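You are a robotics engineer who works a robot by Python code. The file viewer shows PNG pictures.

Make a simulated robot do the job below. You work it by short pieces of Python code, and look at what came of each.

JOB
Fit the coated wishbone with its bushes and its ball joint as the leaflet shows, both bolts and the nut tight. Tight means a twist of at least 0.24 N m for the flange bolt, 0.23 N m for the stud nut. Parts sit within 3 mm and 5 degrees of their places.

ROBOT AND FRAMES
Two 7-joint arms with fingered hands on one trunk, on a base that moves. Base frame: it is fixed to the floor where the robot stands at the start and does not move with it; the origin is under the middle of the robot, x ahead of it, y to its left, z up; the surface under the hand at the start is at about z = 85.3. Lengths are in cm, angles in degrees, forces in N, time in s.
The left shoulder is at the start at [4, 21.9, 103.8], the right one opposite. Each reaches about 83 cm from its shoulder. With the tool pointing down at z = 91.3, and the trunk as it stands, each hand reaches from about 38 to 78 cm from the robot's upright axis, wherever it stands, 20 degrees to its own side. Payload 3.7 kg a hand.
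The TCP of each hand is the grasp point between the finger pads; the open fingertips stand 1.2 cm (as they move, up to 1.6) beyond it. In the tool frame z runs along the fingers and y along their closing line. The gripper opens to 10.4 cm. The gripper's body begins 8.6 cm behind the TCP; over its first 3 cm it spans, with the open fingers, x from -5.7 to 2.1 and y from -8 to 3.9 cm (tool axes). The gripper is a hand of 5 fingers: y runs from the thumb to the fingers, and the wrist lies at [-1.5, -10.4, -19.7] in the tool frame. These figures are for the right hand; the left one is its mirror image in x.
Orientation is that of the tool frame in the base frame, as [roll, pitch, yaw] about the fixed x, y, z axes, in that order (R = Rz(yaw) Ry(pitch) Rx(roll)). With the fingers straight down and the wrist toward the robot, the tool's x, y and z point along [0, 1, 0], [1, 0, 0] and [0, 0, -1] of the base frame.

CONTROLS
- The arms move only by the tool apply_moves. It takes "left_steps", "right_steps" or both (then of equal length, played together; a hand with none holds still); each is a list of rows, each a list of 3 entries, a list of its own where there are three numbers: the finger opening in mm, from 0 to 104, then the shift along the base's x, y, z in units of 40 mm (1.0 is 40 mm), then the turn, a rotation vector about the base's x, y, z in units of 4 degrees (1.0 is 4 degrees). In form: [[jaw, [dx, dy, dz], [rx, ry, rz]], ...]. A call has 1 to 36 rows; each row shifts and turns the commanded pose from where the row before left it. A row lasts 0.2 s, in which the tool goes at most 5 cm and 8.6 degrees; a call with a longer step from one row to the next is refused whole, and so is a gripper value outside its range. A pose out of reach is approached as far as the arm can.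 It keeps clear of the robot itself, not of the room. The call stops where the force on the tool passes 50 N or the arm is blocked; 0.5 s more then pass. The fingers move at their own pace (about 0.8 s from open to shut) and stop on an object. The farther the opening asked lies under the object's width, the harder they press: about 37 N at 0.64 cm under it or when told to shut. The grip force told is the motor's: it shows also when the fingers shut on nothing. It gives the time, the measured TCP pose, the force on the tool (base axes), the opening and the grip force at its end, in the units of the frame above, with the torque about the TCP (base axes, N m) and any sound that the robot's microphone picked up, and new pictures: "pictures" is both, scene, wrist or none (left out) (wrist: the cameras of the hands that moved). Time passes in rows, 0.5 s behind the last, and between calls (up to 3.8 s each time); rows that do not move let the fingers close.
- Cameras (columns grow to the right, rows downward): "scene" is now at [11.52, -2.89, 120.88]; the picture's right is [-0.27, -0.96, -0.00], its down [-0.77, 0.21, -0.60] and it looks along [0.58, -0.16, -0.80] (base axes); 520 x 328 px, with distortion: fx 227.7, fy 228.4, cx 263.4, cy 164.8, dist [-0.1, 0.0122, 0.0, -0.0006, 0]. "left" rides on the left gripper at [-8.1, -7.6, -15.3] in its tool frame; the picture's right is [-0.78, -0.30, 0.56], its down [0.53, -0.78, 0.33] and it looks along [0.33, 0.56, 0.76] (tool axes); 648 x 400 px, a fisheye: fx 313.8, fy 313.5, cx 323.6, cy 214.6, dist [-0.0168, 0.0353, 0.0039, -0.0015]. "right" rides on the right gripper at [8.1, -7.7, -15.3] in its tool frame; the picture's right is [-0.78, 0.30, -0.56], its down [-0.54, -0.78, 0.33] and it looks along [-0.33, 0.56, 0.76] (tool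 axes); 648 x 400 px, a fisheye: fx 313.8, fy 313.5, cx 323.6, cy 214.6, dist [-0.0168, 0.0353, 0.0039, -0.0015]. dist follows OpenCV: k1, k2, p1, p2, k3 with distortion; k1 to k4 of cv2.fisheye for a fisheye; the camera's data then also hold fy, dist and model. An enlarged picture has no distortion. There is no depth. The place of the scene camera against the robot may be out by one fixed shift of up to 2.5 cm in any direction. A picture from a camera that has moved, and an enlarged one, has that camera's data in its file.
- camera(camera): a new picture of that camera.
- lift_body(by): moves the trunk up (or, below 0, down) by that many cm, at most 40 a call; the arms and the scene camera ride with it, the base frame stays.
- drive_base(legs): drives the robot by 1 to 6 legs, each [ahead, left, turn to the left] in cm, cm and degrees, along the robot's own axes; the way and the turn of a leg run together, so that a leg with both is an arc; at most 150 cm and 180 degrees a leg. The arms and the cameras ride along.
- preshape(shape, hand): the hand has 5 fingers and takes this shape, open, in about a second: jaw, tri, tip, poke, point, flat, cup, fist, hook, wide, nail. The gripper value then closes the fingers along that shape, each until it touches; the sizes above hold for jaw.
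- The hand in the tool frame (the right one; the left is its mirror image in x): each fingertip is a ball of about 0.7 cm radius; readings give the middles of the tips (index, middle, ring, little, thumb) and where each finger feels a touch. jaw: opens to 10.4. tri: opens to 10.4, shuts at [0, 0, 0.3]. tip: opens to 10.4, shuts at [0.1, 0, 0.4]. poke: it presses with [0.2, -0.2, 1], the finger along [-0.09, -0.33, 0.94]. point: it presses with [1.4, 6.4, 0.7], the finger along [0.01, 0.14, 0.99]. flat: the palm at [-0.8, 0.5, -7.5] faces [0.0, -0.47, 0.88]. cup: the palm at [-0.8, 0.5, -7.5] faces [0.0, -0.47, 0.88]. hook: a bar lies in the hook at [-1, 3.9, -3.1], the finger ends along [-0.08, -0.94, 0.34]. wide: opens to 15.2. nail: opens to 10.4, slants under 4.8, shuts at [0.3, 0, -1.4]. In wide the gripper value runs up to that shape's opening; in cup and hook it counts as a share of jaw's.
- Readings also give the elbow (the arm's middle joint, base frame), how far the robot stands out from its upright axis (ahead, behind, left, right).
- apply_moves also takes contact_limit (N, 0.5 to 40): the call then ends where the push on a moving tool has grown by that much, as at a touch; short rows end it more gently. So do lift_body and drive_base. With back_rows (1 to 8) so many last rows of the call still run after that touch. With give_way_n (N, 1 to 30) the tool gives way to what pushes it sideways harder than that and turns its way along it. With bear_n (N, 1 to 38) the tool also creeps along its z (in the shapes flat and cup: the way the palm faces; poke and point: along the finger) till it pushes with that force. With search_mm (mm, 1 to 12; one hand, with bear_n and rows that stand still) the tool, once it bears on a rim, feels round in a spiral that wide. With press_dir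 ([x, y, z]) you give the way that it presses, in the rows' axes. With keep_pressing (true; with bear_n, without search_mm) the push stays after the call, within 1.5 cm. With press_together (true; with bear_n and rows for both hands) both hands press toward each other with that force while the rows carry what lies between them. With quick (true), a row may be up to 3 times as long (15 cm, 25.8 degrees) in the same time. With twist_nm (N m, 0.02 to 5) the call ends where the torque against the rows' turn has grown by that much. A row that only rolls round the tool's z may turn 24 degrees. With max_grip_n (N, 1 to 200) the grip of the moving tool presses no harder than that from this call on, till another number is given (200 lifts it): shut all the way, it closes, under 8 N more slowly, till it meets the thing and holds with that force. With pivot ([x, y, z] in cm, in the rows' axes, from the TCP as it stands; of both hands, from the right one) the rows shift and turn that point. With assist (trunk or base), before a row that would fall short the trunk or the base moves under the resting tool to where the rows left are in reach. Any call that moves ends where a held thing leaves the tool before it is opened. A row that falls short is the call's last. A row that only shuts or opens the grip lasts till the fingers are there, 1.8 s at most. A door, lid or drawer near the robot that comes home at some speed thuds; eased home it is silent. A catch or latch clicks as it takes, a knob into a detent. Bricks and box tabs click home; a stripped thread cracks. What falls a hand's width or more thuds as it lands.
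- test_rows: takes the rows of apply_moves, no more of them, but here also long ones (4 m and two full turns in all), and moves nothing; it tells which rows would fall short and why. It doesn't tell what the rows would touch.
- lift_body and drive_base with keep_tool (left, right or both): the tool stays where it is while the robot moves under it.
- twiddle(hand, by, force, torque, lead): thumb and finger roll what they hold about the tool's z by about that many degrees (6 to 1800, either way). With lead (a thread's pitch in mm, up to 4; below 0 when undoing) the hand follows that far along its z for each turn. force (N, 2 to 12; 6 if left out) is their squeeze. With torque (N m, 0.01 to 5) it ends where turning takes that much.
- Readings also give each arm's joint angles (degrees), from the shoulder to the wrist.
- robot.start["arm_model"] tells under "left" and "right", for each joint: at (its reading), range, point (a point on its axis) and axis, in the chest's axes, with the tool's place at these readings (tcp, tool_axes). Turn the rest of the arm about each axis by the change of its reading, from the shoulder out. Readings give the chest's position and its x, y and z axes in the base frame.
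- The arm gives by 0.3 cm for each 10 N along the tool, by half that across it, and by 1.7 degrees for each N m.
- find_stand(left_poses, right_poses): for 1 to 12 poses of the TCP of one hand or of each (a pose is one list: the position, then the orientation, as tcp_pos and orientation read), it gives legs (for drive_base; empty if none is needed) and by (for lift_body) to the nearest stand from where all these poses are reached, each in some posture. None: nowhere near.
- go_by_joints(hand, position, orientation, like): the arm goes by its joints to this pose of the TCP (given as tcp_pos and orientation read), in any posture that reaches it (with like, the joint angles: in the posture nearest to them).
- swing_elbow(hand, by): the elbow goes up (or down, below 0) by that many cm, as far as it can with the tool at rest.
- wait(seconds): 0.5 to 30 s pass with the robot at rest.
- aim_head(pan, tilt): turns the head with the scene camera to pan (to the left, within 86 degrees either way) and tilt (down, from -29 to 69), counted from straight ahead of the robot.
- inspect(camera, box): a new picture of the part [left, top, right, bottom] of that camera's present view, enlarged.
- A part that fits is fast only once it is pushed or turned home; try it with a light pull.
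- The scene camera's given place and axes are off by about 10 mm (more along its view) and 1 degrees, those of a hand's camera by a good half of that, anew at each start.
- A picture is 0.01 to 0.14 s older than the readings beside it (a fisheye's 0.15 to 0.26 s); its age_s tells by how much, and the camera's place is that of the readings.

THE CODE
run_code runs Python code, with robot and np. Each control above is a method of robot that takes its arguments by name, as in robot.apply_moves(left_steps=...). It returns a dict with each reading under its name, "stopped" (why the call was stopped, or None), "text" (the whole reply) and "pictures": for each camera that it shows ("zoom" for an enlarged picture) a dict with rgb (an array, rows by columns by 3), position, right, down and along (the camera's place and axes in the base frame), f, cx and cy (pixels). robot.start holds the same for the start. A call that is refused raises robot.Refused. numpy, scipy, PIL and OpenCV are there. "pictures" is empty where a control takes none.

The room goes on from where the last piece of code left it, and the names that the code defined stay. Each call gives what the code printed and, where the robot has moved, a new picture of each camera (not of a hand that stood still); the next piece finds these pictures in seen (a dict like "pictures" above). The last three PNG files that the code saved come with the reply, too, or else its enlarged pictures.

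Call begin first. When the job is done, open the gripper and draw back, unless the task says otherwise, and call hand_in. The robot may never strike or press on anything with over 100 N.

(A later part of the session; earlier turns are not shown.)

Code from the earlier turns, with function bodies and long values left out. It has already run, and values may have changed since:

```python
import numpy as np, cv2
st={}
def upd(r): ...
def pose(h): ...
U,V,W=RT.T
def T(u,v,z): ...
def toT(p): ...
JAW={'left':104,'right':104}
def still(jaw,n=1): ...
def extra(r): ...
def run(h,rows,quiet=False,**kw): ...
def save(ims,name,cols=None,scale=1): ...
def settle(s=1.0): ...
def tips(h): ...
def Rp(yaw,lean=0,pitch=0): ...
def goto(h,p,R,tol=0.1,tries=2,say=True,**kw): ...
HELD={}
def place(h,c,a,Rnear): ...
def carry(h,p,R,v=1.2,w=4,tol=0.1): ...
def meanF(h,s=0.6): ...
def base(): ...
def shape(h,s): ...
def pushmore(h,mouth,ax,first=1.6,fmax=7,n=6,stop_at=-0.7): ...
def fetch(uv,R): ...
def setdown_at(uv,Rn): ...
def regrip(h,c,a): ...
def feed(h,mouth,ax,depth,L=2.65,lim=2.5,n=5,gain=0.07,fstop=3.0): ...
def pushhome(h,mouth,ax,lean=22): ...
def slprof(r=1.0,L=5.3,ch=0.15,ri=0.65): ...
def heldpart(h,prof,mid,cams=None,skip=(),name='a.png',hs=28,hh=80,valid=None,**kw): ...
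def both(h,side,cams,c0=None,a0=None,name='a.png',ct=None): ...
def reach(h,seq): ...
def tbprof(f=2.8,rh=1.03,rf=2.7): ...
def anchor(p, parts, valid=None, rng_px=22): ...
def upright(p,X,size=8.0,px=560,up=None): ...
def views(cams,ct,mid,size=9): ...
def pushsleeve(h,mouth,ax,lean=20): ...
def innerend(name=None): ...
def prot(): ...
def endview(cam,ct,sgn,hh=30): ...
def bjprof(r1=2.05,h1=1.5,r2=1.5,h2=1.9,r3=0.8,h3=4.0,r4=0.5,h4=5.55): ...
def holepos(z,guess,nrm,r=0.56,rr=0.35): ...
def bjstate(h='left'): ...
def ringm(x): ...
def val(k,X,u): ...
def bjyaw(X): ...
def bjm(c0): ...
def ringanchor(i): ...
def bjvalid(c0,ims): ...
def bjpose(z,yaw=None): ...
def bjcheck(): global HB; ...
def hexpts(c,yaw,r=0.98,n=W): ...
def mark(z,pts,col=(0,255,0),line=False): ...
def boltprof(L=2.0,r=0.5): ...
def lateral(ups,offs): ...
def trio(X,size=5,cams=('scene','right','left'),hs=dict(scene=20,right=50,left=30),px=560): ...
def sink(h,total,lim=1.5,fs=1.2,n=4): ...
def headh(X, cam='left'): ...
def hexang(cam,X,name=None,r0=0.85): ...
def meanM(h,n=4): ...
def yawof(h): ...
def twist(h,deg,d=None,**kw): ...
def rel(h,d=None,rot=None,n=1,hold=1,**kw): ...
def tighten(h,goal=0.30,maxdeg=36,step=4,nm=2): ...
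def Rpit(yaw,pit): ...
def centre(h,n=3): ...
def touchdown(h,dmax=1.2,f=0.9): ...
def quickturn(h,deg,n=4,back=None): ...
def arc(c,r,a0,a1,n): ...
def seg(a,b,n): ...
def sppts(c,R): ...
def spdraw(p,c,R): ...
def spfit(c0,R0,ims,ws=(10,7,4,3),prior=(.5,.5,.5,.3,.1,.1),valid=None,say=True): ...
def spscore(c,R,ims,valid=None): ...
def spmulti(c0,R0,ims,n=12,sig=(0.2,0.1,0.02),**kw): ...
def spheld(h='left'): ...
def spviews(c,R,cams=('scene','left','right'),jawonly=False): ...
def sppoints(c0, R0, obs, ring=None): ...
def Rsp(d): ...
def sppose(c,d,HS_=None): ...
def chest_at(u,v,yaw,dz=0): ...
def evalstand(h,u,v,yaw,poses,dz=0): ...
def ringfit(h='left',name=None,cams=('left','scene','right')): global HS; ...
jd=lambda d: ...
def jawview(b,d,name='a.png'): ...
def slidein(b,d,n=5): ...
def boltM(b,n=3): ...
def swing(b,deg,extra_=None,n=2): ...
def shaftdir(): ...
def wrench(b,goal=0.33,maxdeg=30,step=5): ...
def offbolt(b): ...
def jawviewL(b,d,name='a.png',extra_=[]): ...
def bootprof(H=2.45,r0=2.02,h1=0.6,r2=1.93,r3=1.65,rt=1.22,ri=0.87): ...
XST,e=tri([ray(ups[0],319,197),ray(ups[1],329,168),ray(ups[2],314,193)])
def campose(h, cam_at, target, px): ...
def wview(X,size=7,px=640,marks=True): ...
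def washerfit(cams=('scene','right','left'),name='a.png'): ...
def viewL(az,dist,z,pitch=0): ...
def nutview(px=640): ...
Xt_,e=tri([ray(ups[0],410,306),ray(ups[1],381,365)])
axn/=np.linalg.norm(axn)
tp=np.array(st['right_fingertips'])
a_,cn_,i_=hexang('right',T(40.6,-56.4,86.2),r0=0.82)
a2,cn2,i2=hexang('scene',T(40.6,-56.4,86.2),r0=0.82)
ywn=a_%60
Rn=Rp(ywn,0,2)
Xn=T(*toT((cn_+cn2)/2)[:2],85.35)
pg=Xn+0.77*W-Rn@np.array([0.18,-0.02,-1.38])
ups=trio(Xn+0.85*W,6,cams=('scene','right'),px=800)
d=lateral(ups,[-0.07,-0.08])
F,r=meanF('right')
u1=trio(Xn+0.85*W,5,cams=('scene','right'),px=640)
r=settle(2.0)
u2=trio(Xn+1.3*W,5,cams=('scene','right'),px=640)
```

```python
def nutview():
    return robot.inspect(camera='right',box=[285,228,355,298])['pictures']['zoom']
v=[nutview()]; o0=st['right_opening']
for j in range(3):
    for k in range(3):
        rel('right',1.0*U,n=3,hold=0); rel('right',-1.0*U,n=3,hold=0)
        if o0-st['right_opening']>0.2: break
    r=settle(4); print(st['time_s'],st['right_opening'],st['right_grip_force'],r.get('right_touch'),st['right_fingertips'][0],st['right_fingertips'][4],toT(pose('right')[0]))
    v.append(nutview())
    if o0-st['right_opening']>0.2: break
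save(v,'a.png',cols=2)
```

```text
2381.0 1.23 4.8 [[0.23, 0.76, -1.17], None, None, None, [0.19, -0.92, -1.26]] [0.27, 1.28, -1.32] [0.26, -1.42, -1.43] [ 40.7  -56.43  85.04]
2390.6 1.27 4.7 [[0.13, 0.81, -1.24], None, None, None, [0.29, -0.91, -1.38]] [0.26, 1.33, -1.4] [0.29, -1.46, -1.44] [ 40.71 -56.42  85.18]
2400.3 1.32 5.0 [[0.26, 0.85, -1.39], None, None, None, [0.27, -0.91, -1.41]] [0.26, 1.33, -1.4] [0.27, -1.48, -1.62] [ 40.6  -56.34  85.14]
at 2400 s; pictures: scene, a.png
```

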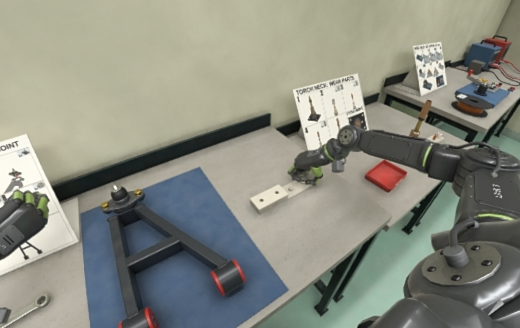

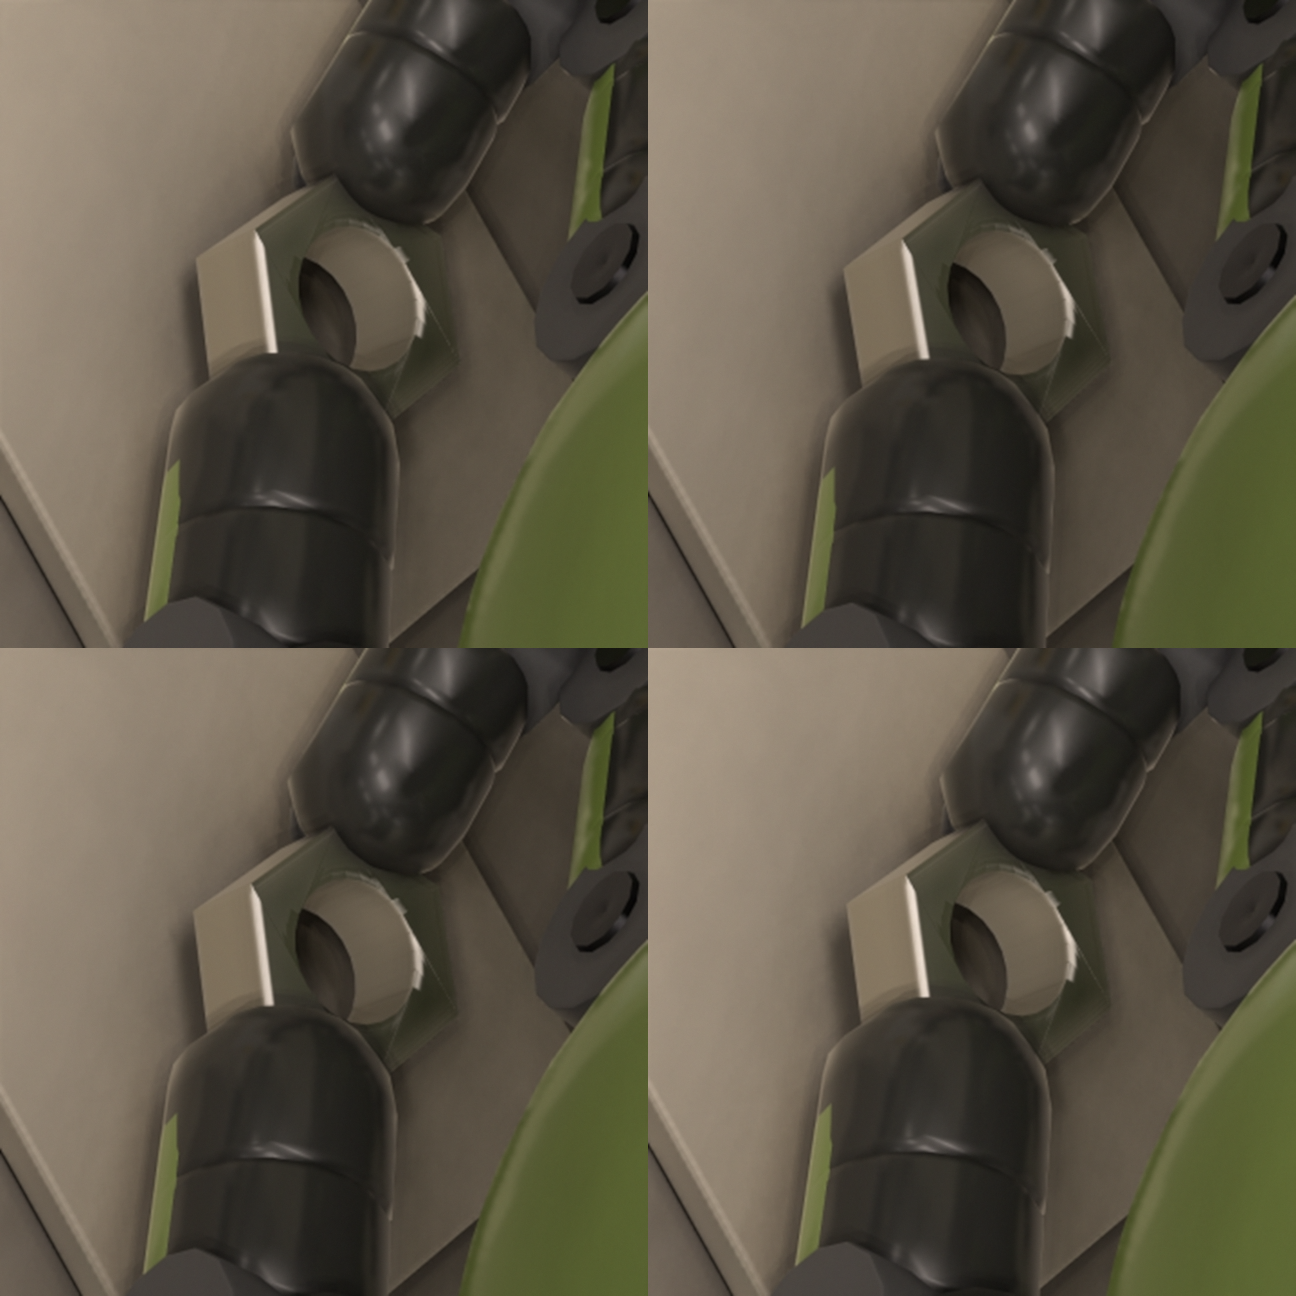

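```python
p,R=pose('right'); HELD['right']=(np.array([0.25,-0.05,-0.62]),R.T@W)
carry('right',p+4*W,R,v=0.8)
upd(robot.aim_head(pan=0,tilt=34))
p_,R_=place('right',T(56,-24,90.5),W,Rp(38)); p2,R2=place('right',T(58.5,-14,98.5),W,Rp(40)); p3,R3=place('right',XST+1.1*W,W,Rp(40))
ok=reach('right',[(p_,R_),(p2,R2),(p3,R3),(p3-2.5*W,R3)]); assert ok
carry('right',p_,R_,v=1.4,w=3); carry('right',p2,R2,v=1.0,w=3); carry('right',p3,R3,v=0.8,w=3)
settle(0.8); print(st['right_opening'],st.get('right_touch'))
ups=trio(XST+0.6*W,5,px=640); save(ups,'a.png')
```

```text
right at [ 40.73 -56.4   89.25] err 0.18 cm 0.0 deg [ 41.  81. -51.  86. 109. -47. -41.] F [-0.64 -0.3   0.8 ] 
every row is in reach
right fingertips at the last pose, as now bent (base frame): [[56.5, -23.3, 96.3], [55.3, -25.1, 100.5], [55.7, -26.7, 101.2], [56.1, -27.9, 101.7], [54.0, -24.5, 96.3]]
right at [ 56.22 -24.1   89.8 ] err 0.09 cm 0.3 deg [ 65.  33. -63.  74.  69. -57.  -4.] F [-0.52  0.68 -0.3 ] 
right at [ 58.65 -14.08  97.9 ] err 0.10 cm 0.4 deg [ 76.  18. -64.  64.  68. -63.   1.] F [-0.63  0.02 -0.3 ] 
right at [60.1  -6.92 97.25] err 0.14 cm 0.1 deg [ 78.   5. -65.  50.  65. -61.   0.] F [-1.68 -0.31  0.1 ] 
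1.27 [[0.26, 0.75, -1.41], None, None, None, [0.32, -0.87, -1.5]]
at 2422 s; pictures: scene, right, a.png
```

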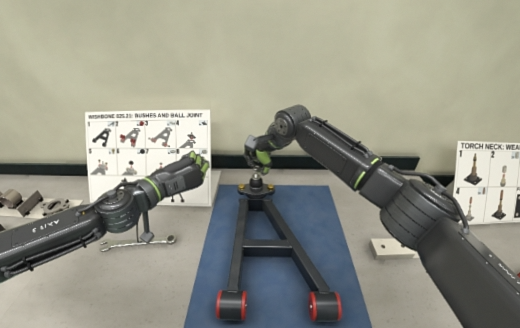

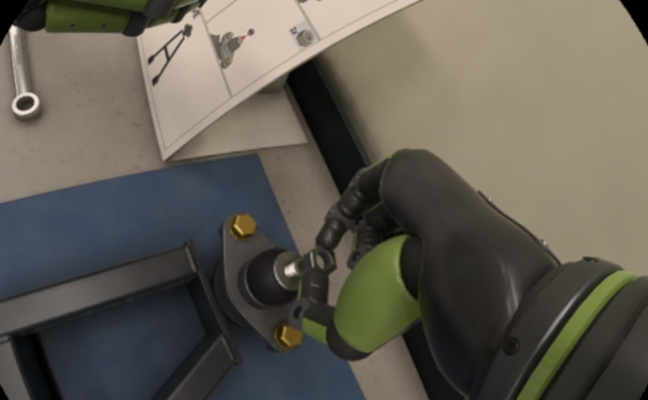

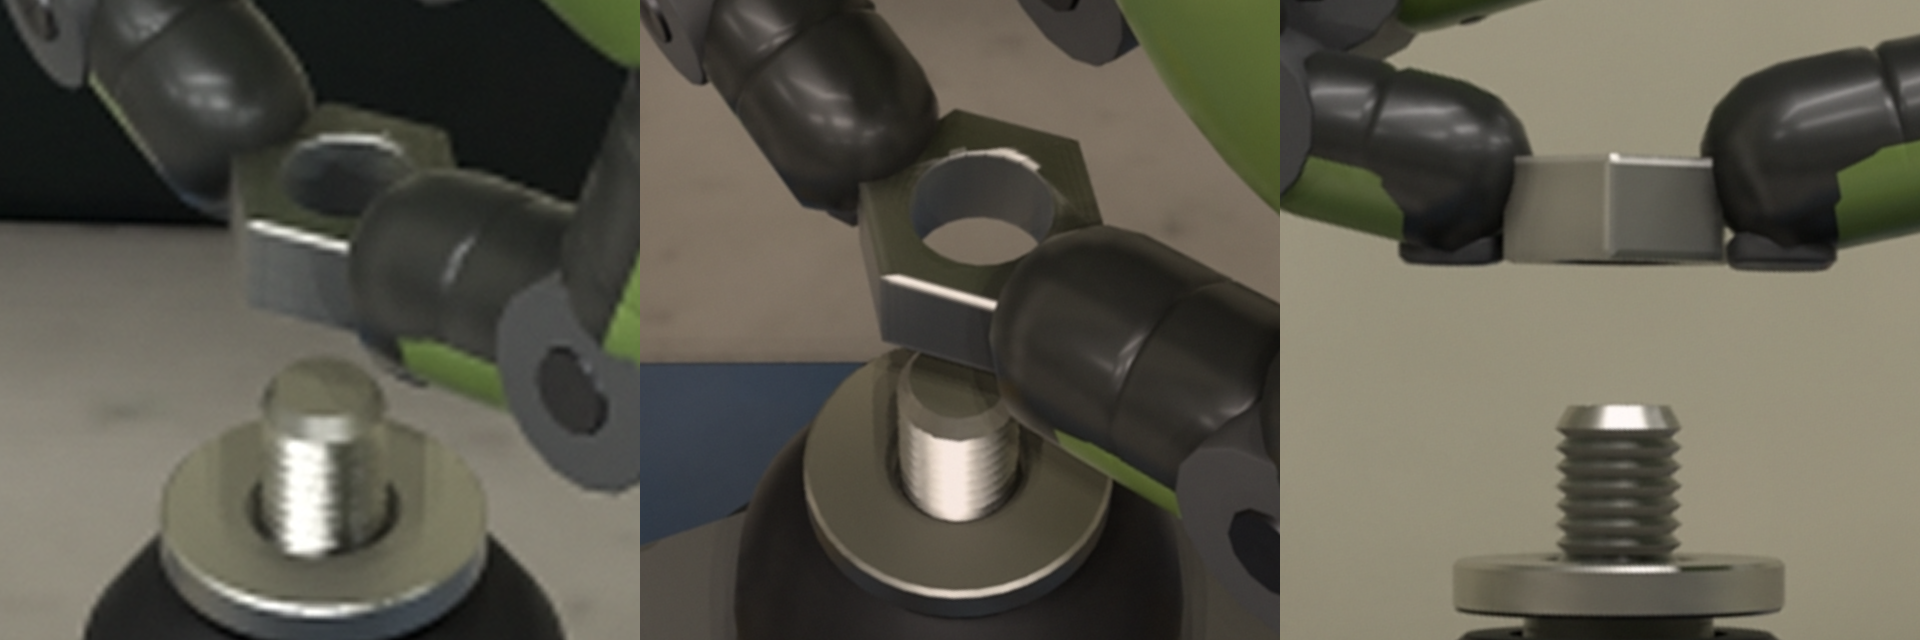

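```python
d=lateral(ups,[-0.195,-0.195,0.04]); rel('right',d-0.9*W,n=6)
settle(0.7); print(st['right_opening'],st.get('right_touch'))
ups=trio(XST+0.3*W,4,px=640); save(ups,'a.png')
```

```text
offset [-0.24  0.19] resid [-0.01  0.01 -0.  ]
1.27 [[0.28, 0.75, -1.46], None, None, None, [0.27, -0.9, -1.5]]
at 2424 s; pictures: scene, right, a.png
```

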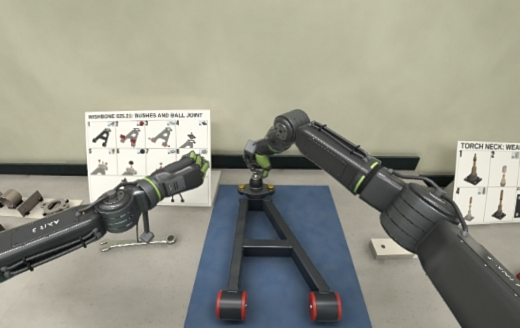

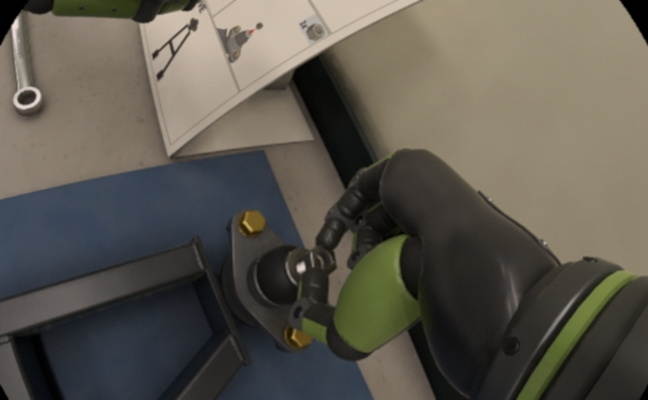

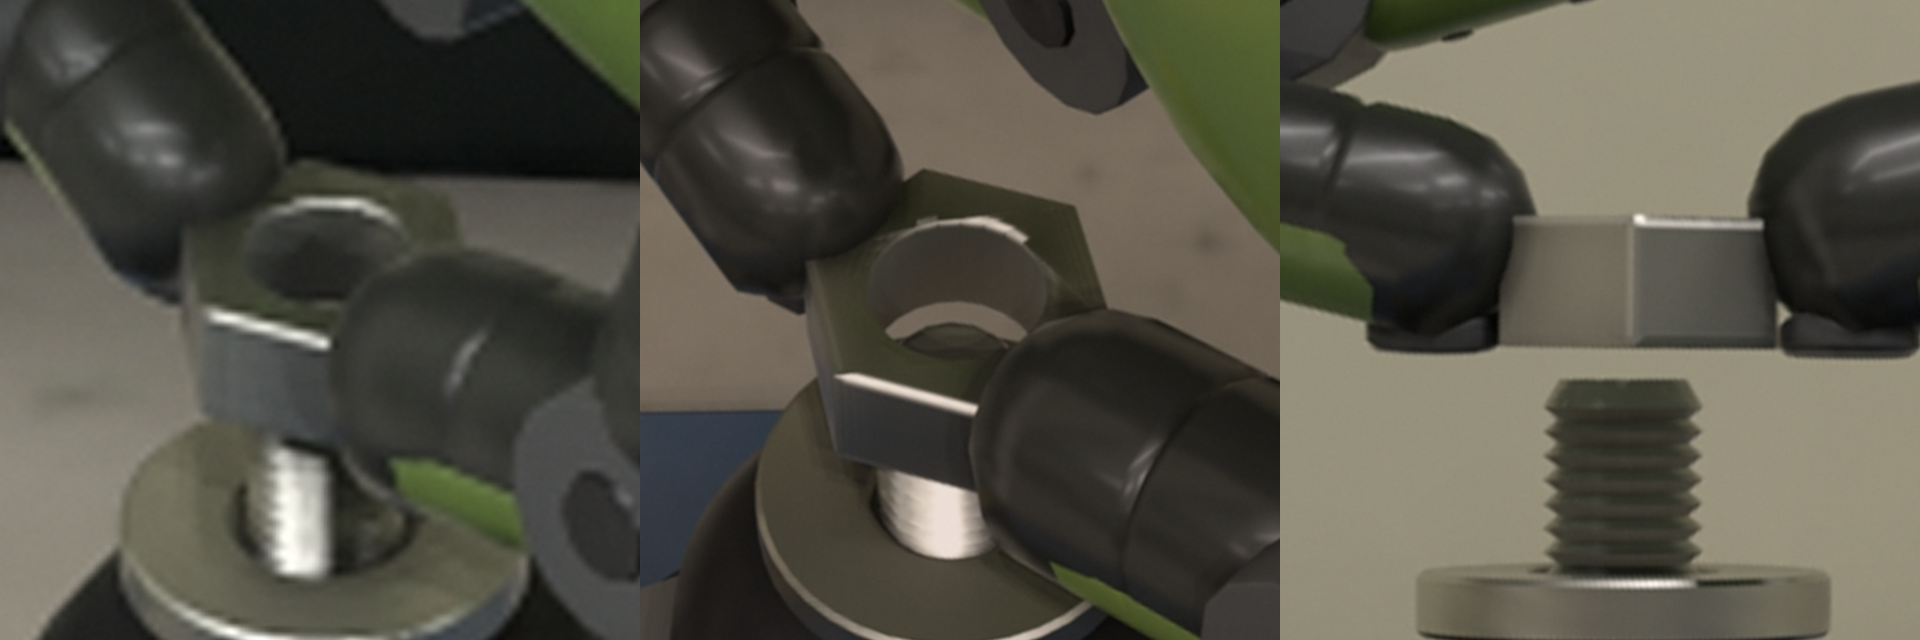

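```python
d=lateral(ups,[-0.01,-0.03,-0.094]); rel('right',d,n=1)
sink('right',0.7,lim=1.3,fs=0.8,n=3)
print(st['right_opening'],st.get('right_touch'),st["right joints allow a turn about the tool's z of"])
ups=trio(XST+0.1*W,4,px=640); save(ups,'a.png')
```

```text
offset [0.11 0.02] resid [-0.01  0.01 -0.  ]
   down 0.71 TCP [60.02 -6.75 95.79] F [-2.45 -0.34 -0.35] open 1.27 stop []
1.27 [[0.31, 0.83, -1.37], None, None, None, [0.18, -0.93, -1.24]] [80.0, -20.0]
at 2427 s; pictures: scene, right, a.png
```

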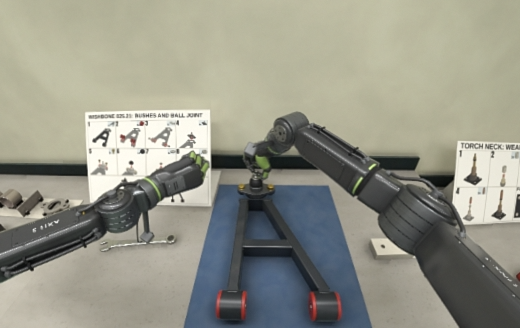

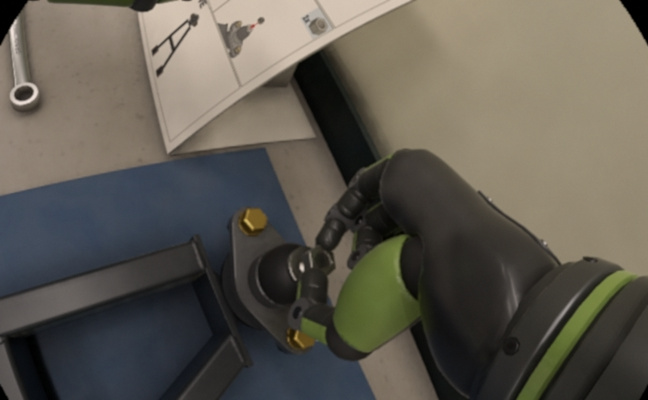

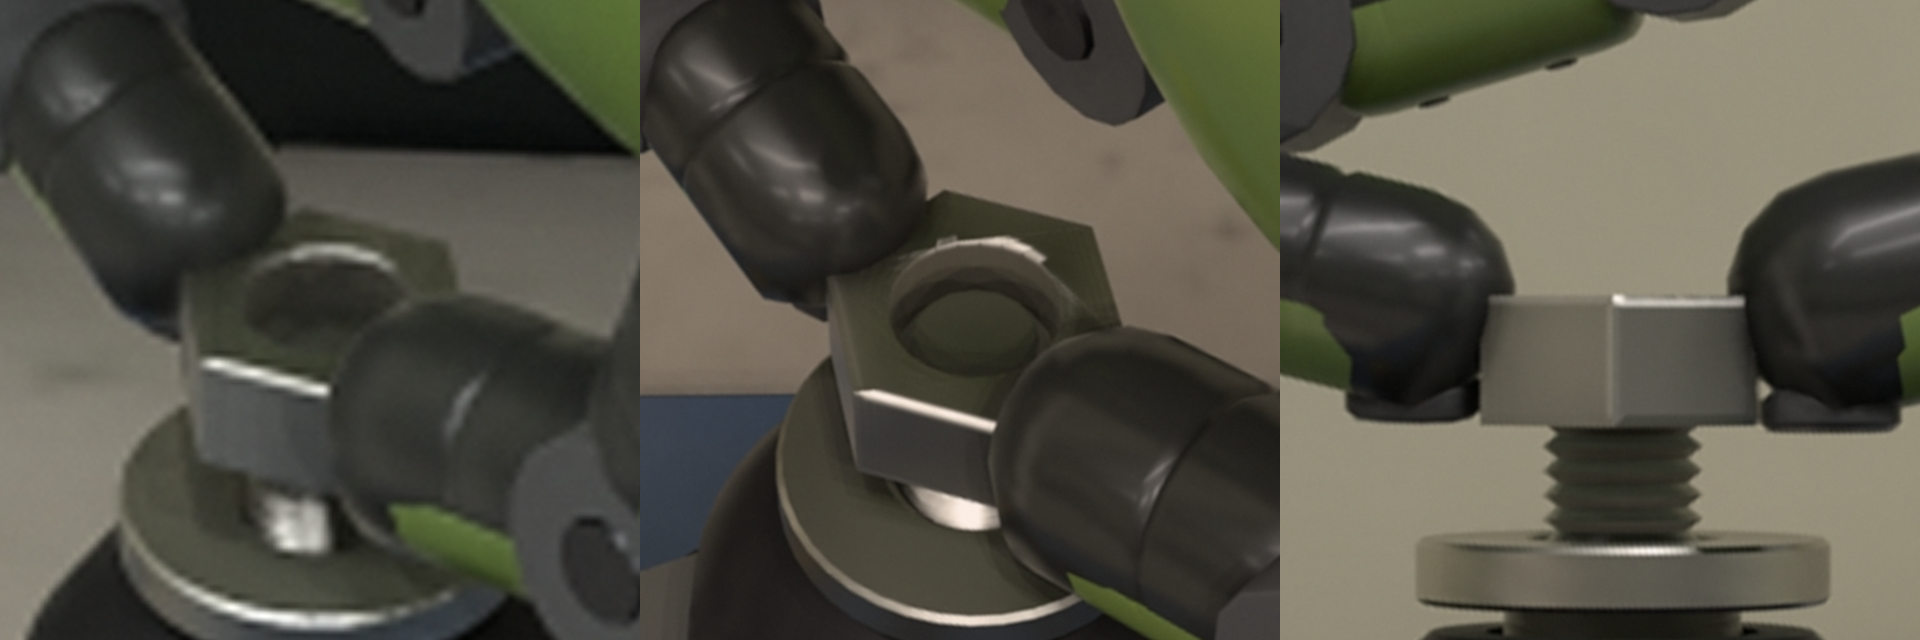

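```python
centre('right',3)
for dz in (-0.08,-0.08,0.12,0.1,0.08):
    r=rel('right',dz*W); F,r=meanF('right'); print(dz,toT(pose('right')[0]),toT(F),st['right_opening'])
    if F@W<-1.5: break
ups=trio(XST+0.1*W,4,px=640); save(ups,'a.png')
```

```text
centre: F [-2.47 -0.39 -0.53] pinch middle y -0.08 [ 0.26  1.33 -1.4 ] [ 0.24 -1.49 -1.55]
   centre: F [ 0.08  0.24 -0.3 ] pinch middle y -0.08 [ 0.26  1.33 -1.4 ] [ 0.24 -1.49 -1.55]
-0.08 [59.95 -6.73 95.76] [0.28 0.21 0.01] 1.3
-0.08 [59.92 -6.71 95.69] [ 1.11 -0.04  1.97] 1.33
0.12 [59.92 -6.71 95.69] [-0.68 -0.38  1.37] 1.33
0.1 [59.91 -6.71 95.72] [ 0.83 -0.12 -0.73] 1.31
0.08 [59.95 -6.74 95.89] [-1.28 -0.41 -2.35] 1.31
at 2434 s; pictures: scene, a.png
```

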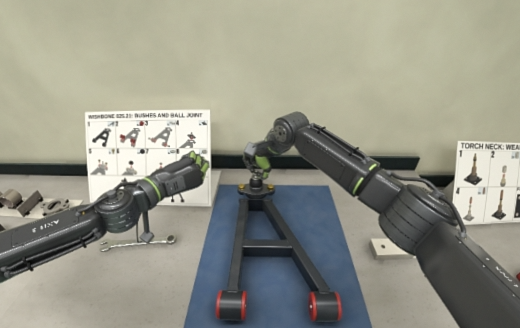

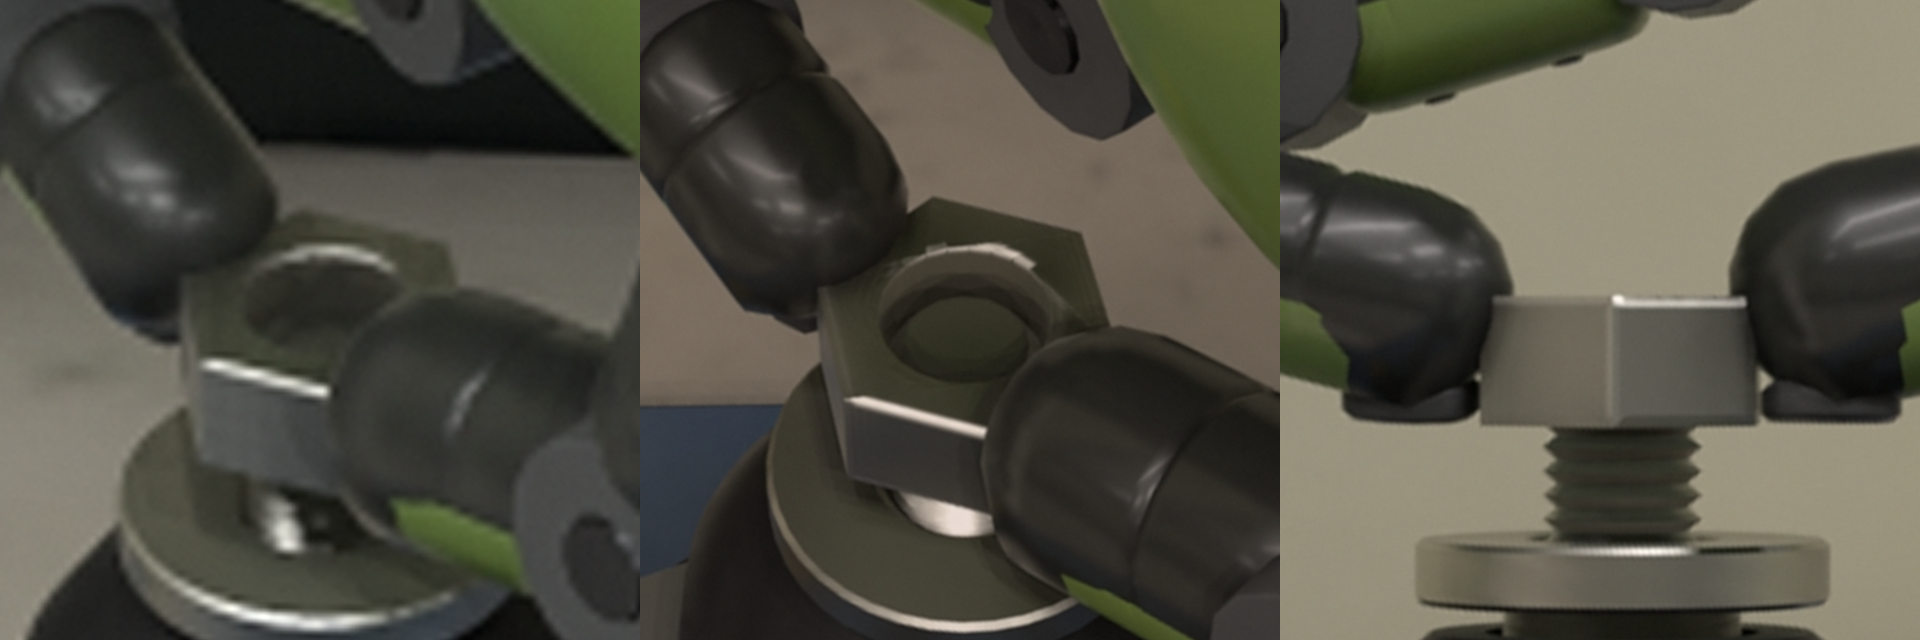

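```python
rel('right',-0.1*W); r=run('right',still(20,1)+still(28,3),quiet=True); print(r['stopped'])
rel('right',3.5*W,n=6)
shape('right','tip'); run('right',still(27,4),quiet=True); tp=np.array(st['right_fingertips']); print(tp[0],tp[4])
Rn=Rp(40); zb=XST[2]-0.49
pg=T(*toT(XST)[:2],zb+0.6)-Rn@np.array([0.06,-0.04,0.33])
goto('right',pg+2.0*W,Rn,v=1); goto('right',pg,Rn,v=0.5,tol=0.07); settle(0.7)
ups=trio(XST+0.1*W,6,px=640); save(ups,'a.png')
```

```text
None
[0.05 2.11 0.4 ] [ 0.06 -2.14  0.31]
right at [59.8  -6.87 99.29] err 0.17 cm 0.6 deg [ 81.   3. -63.  48.  66. -65.  -1.] F [-0.43  0.39  0.2 ] 
right at [59.91 -7.08 97.28] err 0.32 cm 0.1 deg [ 79.   3. -64.  47.  65. -63.  -1.] F [-0.36 -0.53 -0.4 ]
at 2447 s; pictures: scene, right, a.png
```

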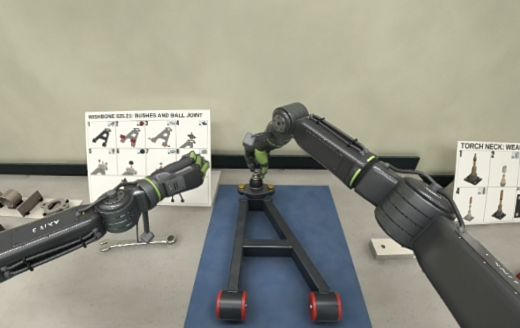

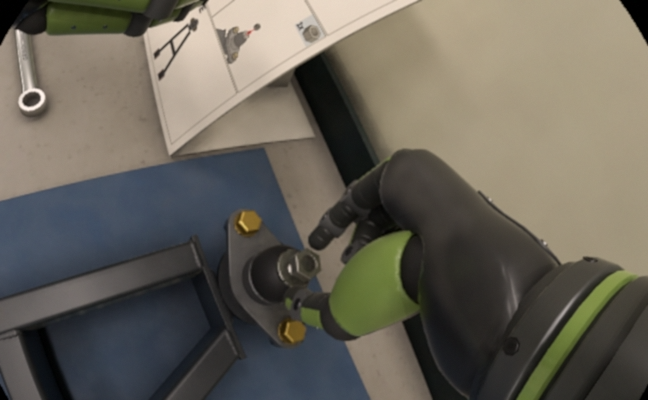

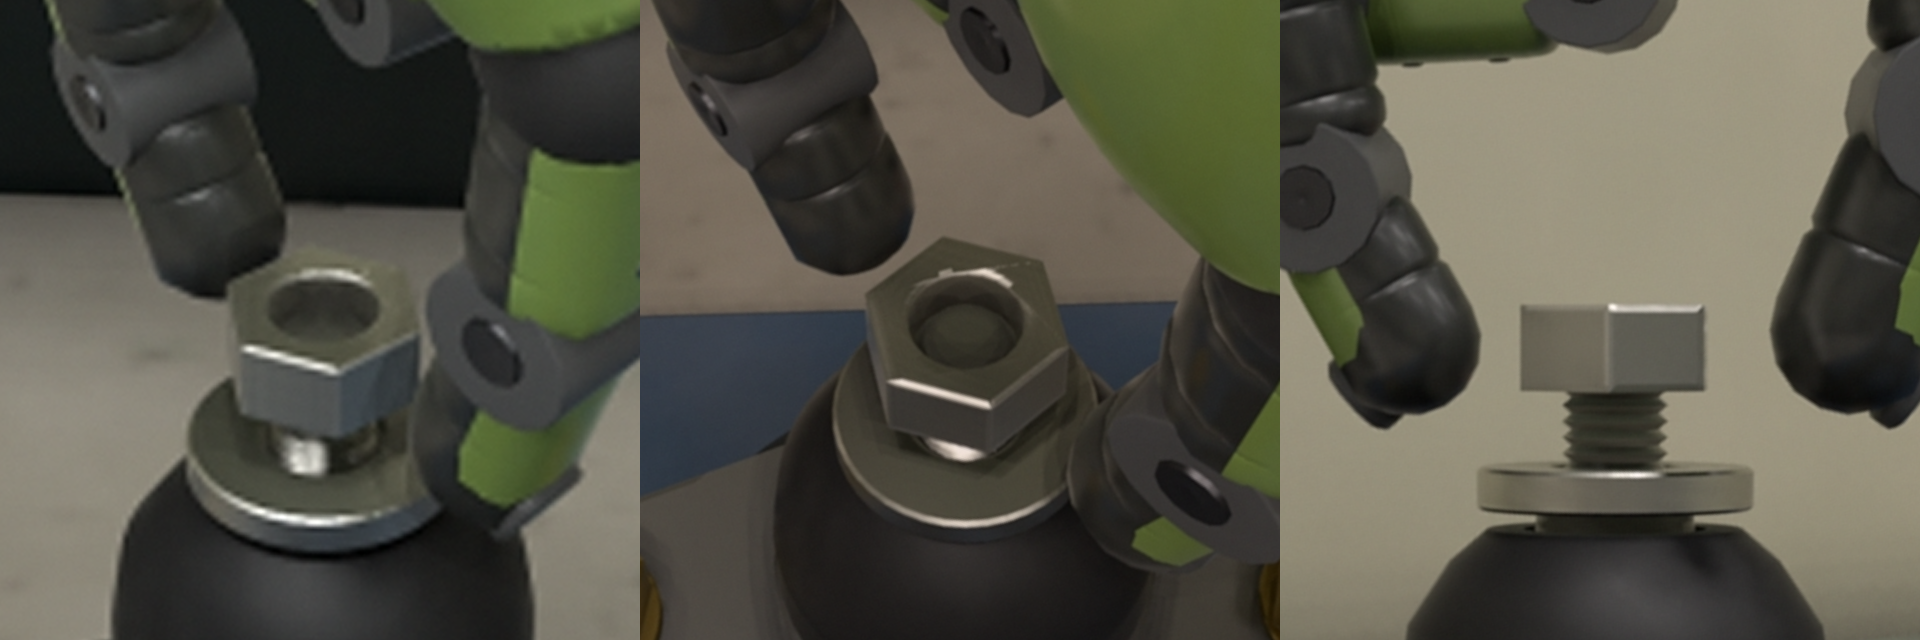

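```python
d=lateral(ups,[-0.25,-0.22,-0.145]); rel('right',d+0.06*W,n=2)
def tw(by,force=6,torque=0.1,lead=1.5):
    r=upd(robot.twiddle(hand='right',by=by,force=force,torque=torque,lead=lead)); extra(r); JAW['right']=float(r['right_opening']*10)
    print('TCP',toT(pose('right')[0]),'open',r['right_opening'],'F',toT(r['right_ft_force']),r['stopped']); return r
r=tw(360); settle(0.7)
ups=trio(XST-0.2*W,5,px=640); save(ups,'a.png')
```

```text
offset [-0.03  0.24] resid [ 0.01 -0.01  0.  ]
   > left_mean force: [-0.02, 0.06, -0.01]
   > right_mean force: [0.26, -0.19, 0.17]
   > fingers rolled: 365.0
   > strokes: 9
TCP [59.88 -6.62 97.37] open 2.01 F [-0.44  0.07 -0.3 ] None
at 2469 s; pictures: scene, right, a.png
```

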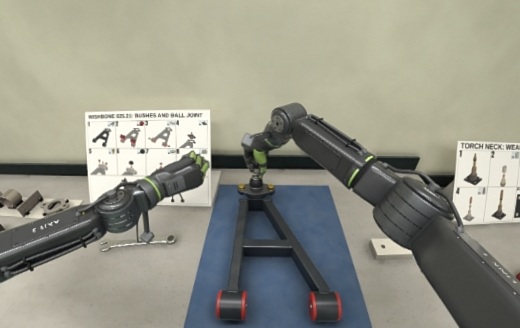

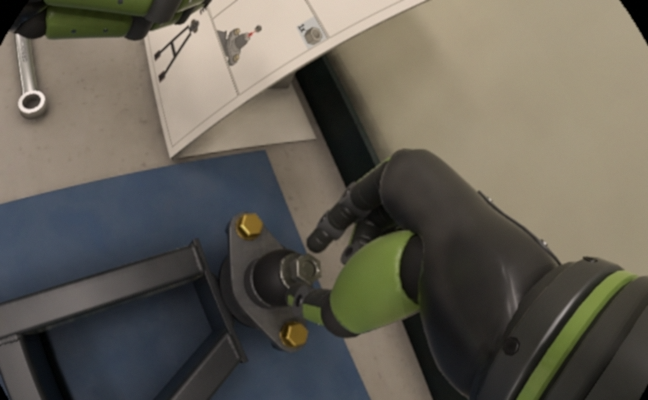

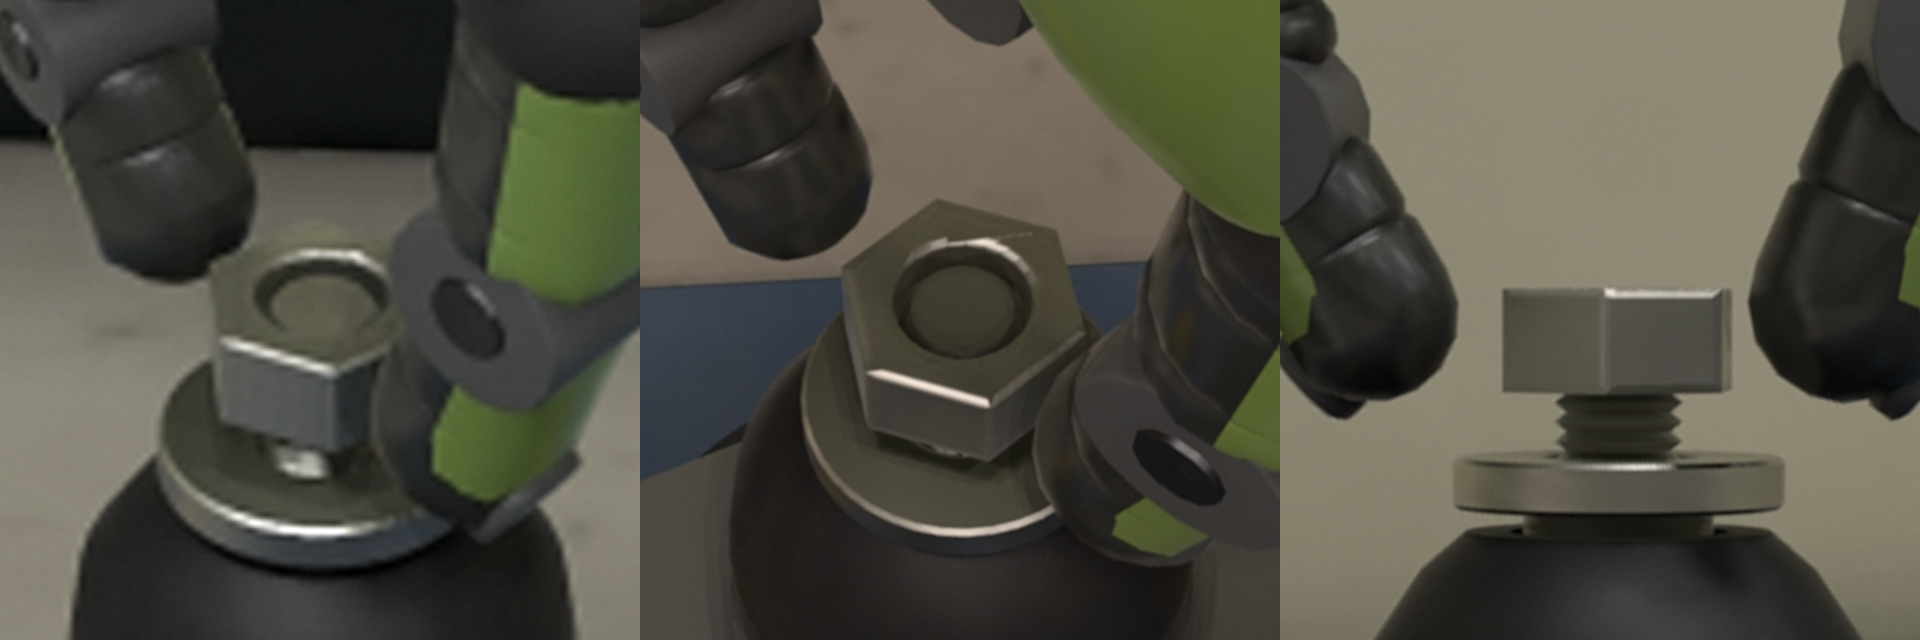

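```python
d=lateral(ups,[0.03,0.03,0.1]); rel('right',d,n=1)
r=tw(720); settle(0.7)
ups=trio(XST-0.5*W,5,px=640); save(ups,'a.png')
```

```text
offset [-0.11 -0.03] resid [-0.01  0.01 -0.  ]
   > left_mean force: [0.05, -0.09, -0.11]
   > right_mean force: [0.63, -0.01, 0.04]
   > fingers rolled: 719.0
   > strokes: 16
TCP [59.74 -6.68 96.9 ] open 1.7 F [-0.29 -0.4  -0.1 ] None
at 2504 s; pictures: scene, a.png
```

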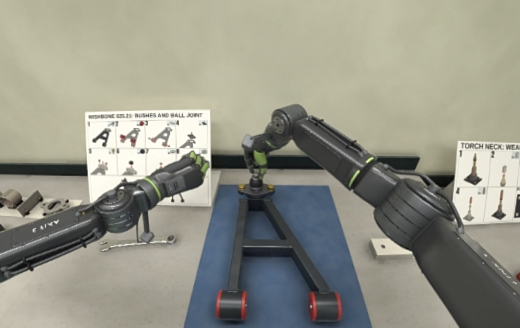

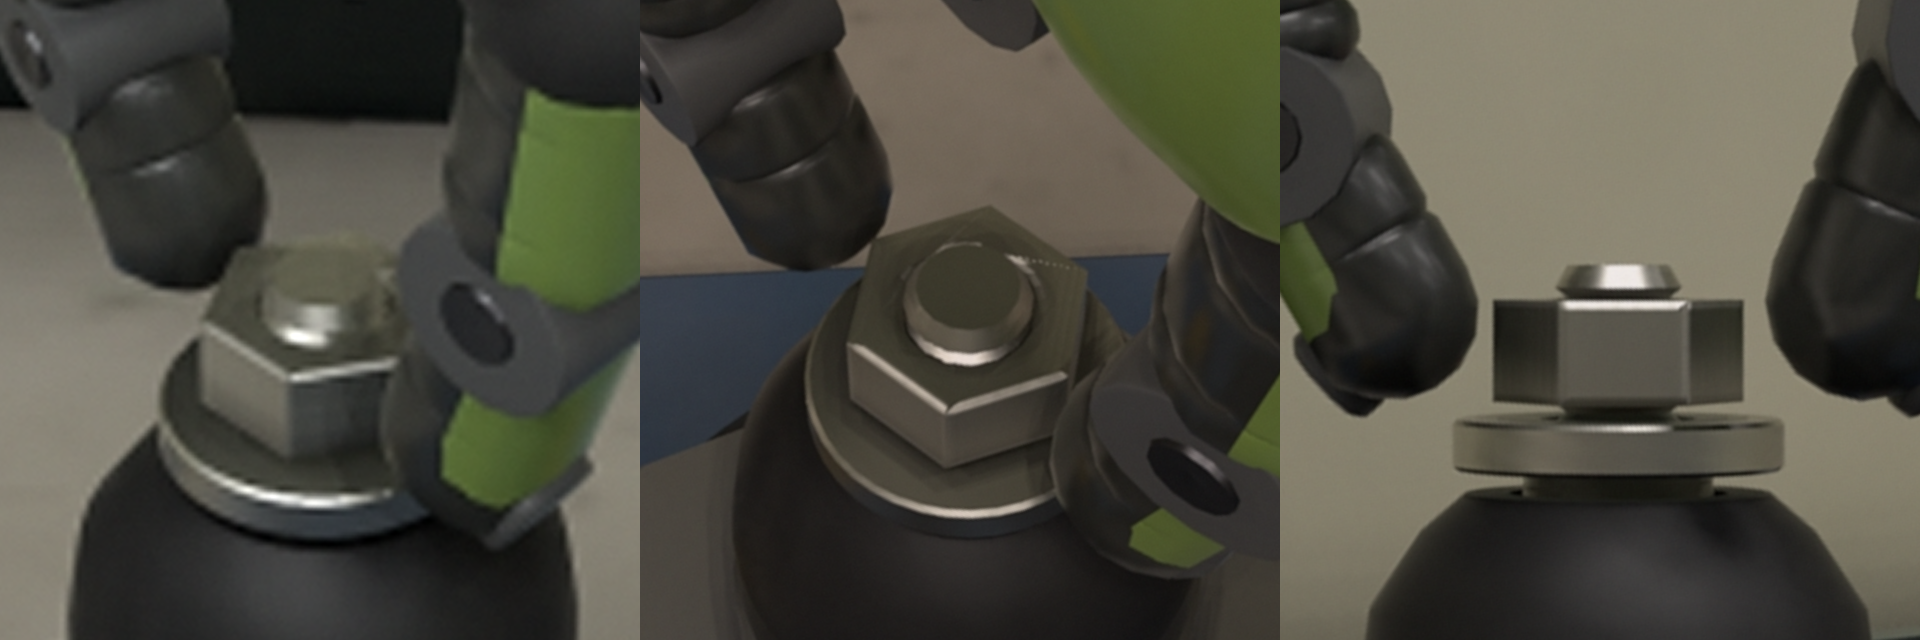

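```python
XN=T(*toT(XST)[:2],XST[2]-0.38)
def nang(cam='right'):
    a_,c_,i_=hexang(cam,XN,r0=0.82); return a_,c_,i_
a0,_,i0=nang(); print('start',a0)
ims_=[i0]
r=tw(240); settle(0.6); a1,_,i1=nang(); print(a1); ims_.append(i1)
ups=trio(XST-0.6*W,5,px=640); save(ups,'a.png'); save(ims_,'b.png')
```

```text
start 16.0
   > left_mean force: [-0.07, 0.03, 0.05]
   > right_mean force: [0.35, -0.31, 0.09]
   > fingers rolled: 240.0
   > strokes: 7
TCP [59.8  -6.72 96.89] open 1.63 F [ 0.22 -0.04 -0.3 ] None
18.0
at 2522 s; pictures: scene, right, a.png, b.png
```

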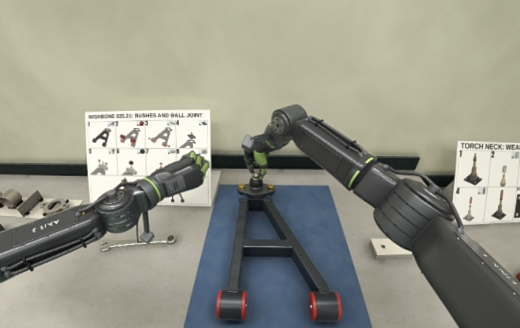

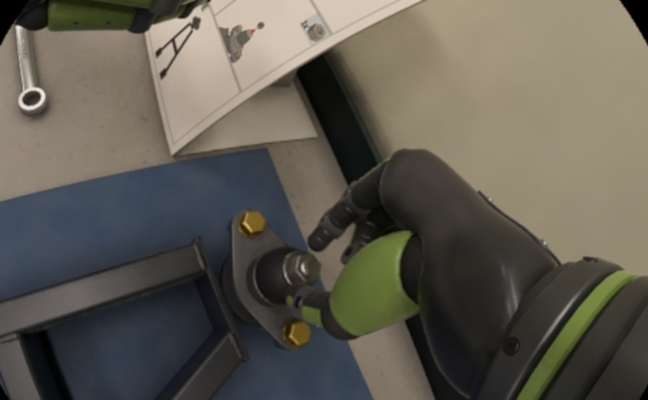

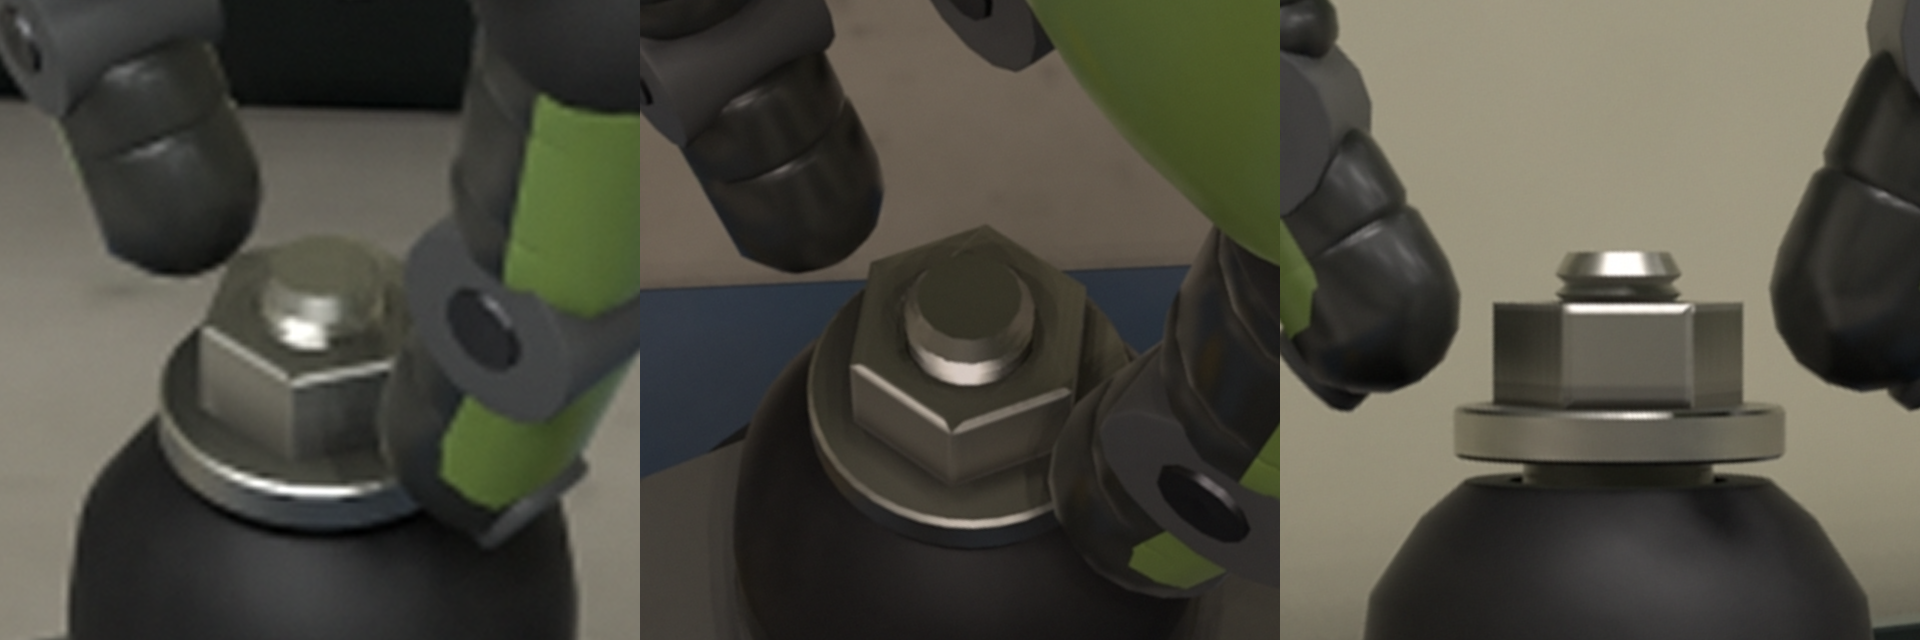

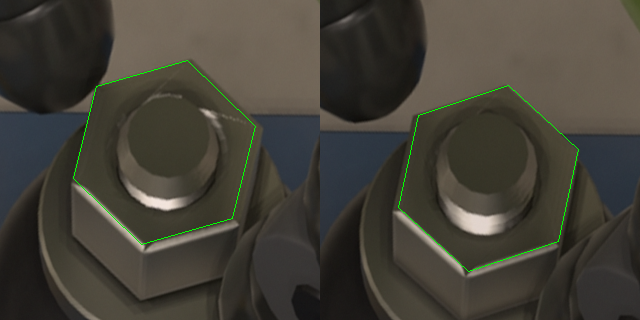

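```python
rel('right',-0.1*W)
XN=T(*toT(XST)[:2],XST[2]-0.4); prev=a1; ims_=[]
for k in range(5):
    r=tw(36,force=7,lead=0.0) if False else upd(robot.twiddle(hand='right',by=36,force=7,torque=0.1)); JAW['right']=float(r['right_opening']*10)
    extra(r); settle(0.6); a1,_,i1=nang(); ims_.append(i1); dd=(prev-a1+8)%60-8; print('angle',a1,'turned',dd,toT(pose('right')[0])); prev=a1
    if dd<4: break
ups=trio(XST-0.6*W,5,px=640); save(ups,'a.png'); save(ims_,'b.png')
```

```text
> fingers rolled: 35.0
   > strokes: 2
angle -17.0 turned 35.0 [59.72 -6.75 96.64]
   > left_mean force: [-0.27, -0.03, -0.12]
   > right_mean force: [-0.07, 0.17, 0.24]
   > fingers rolled: 35.0
   > strokes: 3
angle 23.0 turned 20.0 [59.85 -6.82 96.71]
   > fingers rolled: 28.0
   > strokes: 2
   > stopped: the twist at the wrist rose to the torque asked for
angle 18.0 turned 5.0 [60.06 -6.67 97.29]
   > fingers rolled: 44.0
   > strokes: 2
   > stopped: it turns too hard, or the strokes slip, at about 0.02 N m
angle 20.0 turned -2.0 [60.94 -6.73 97.52]
at 2632 s; pictures: scene, right, a.png, b.png
```

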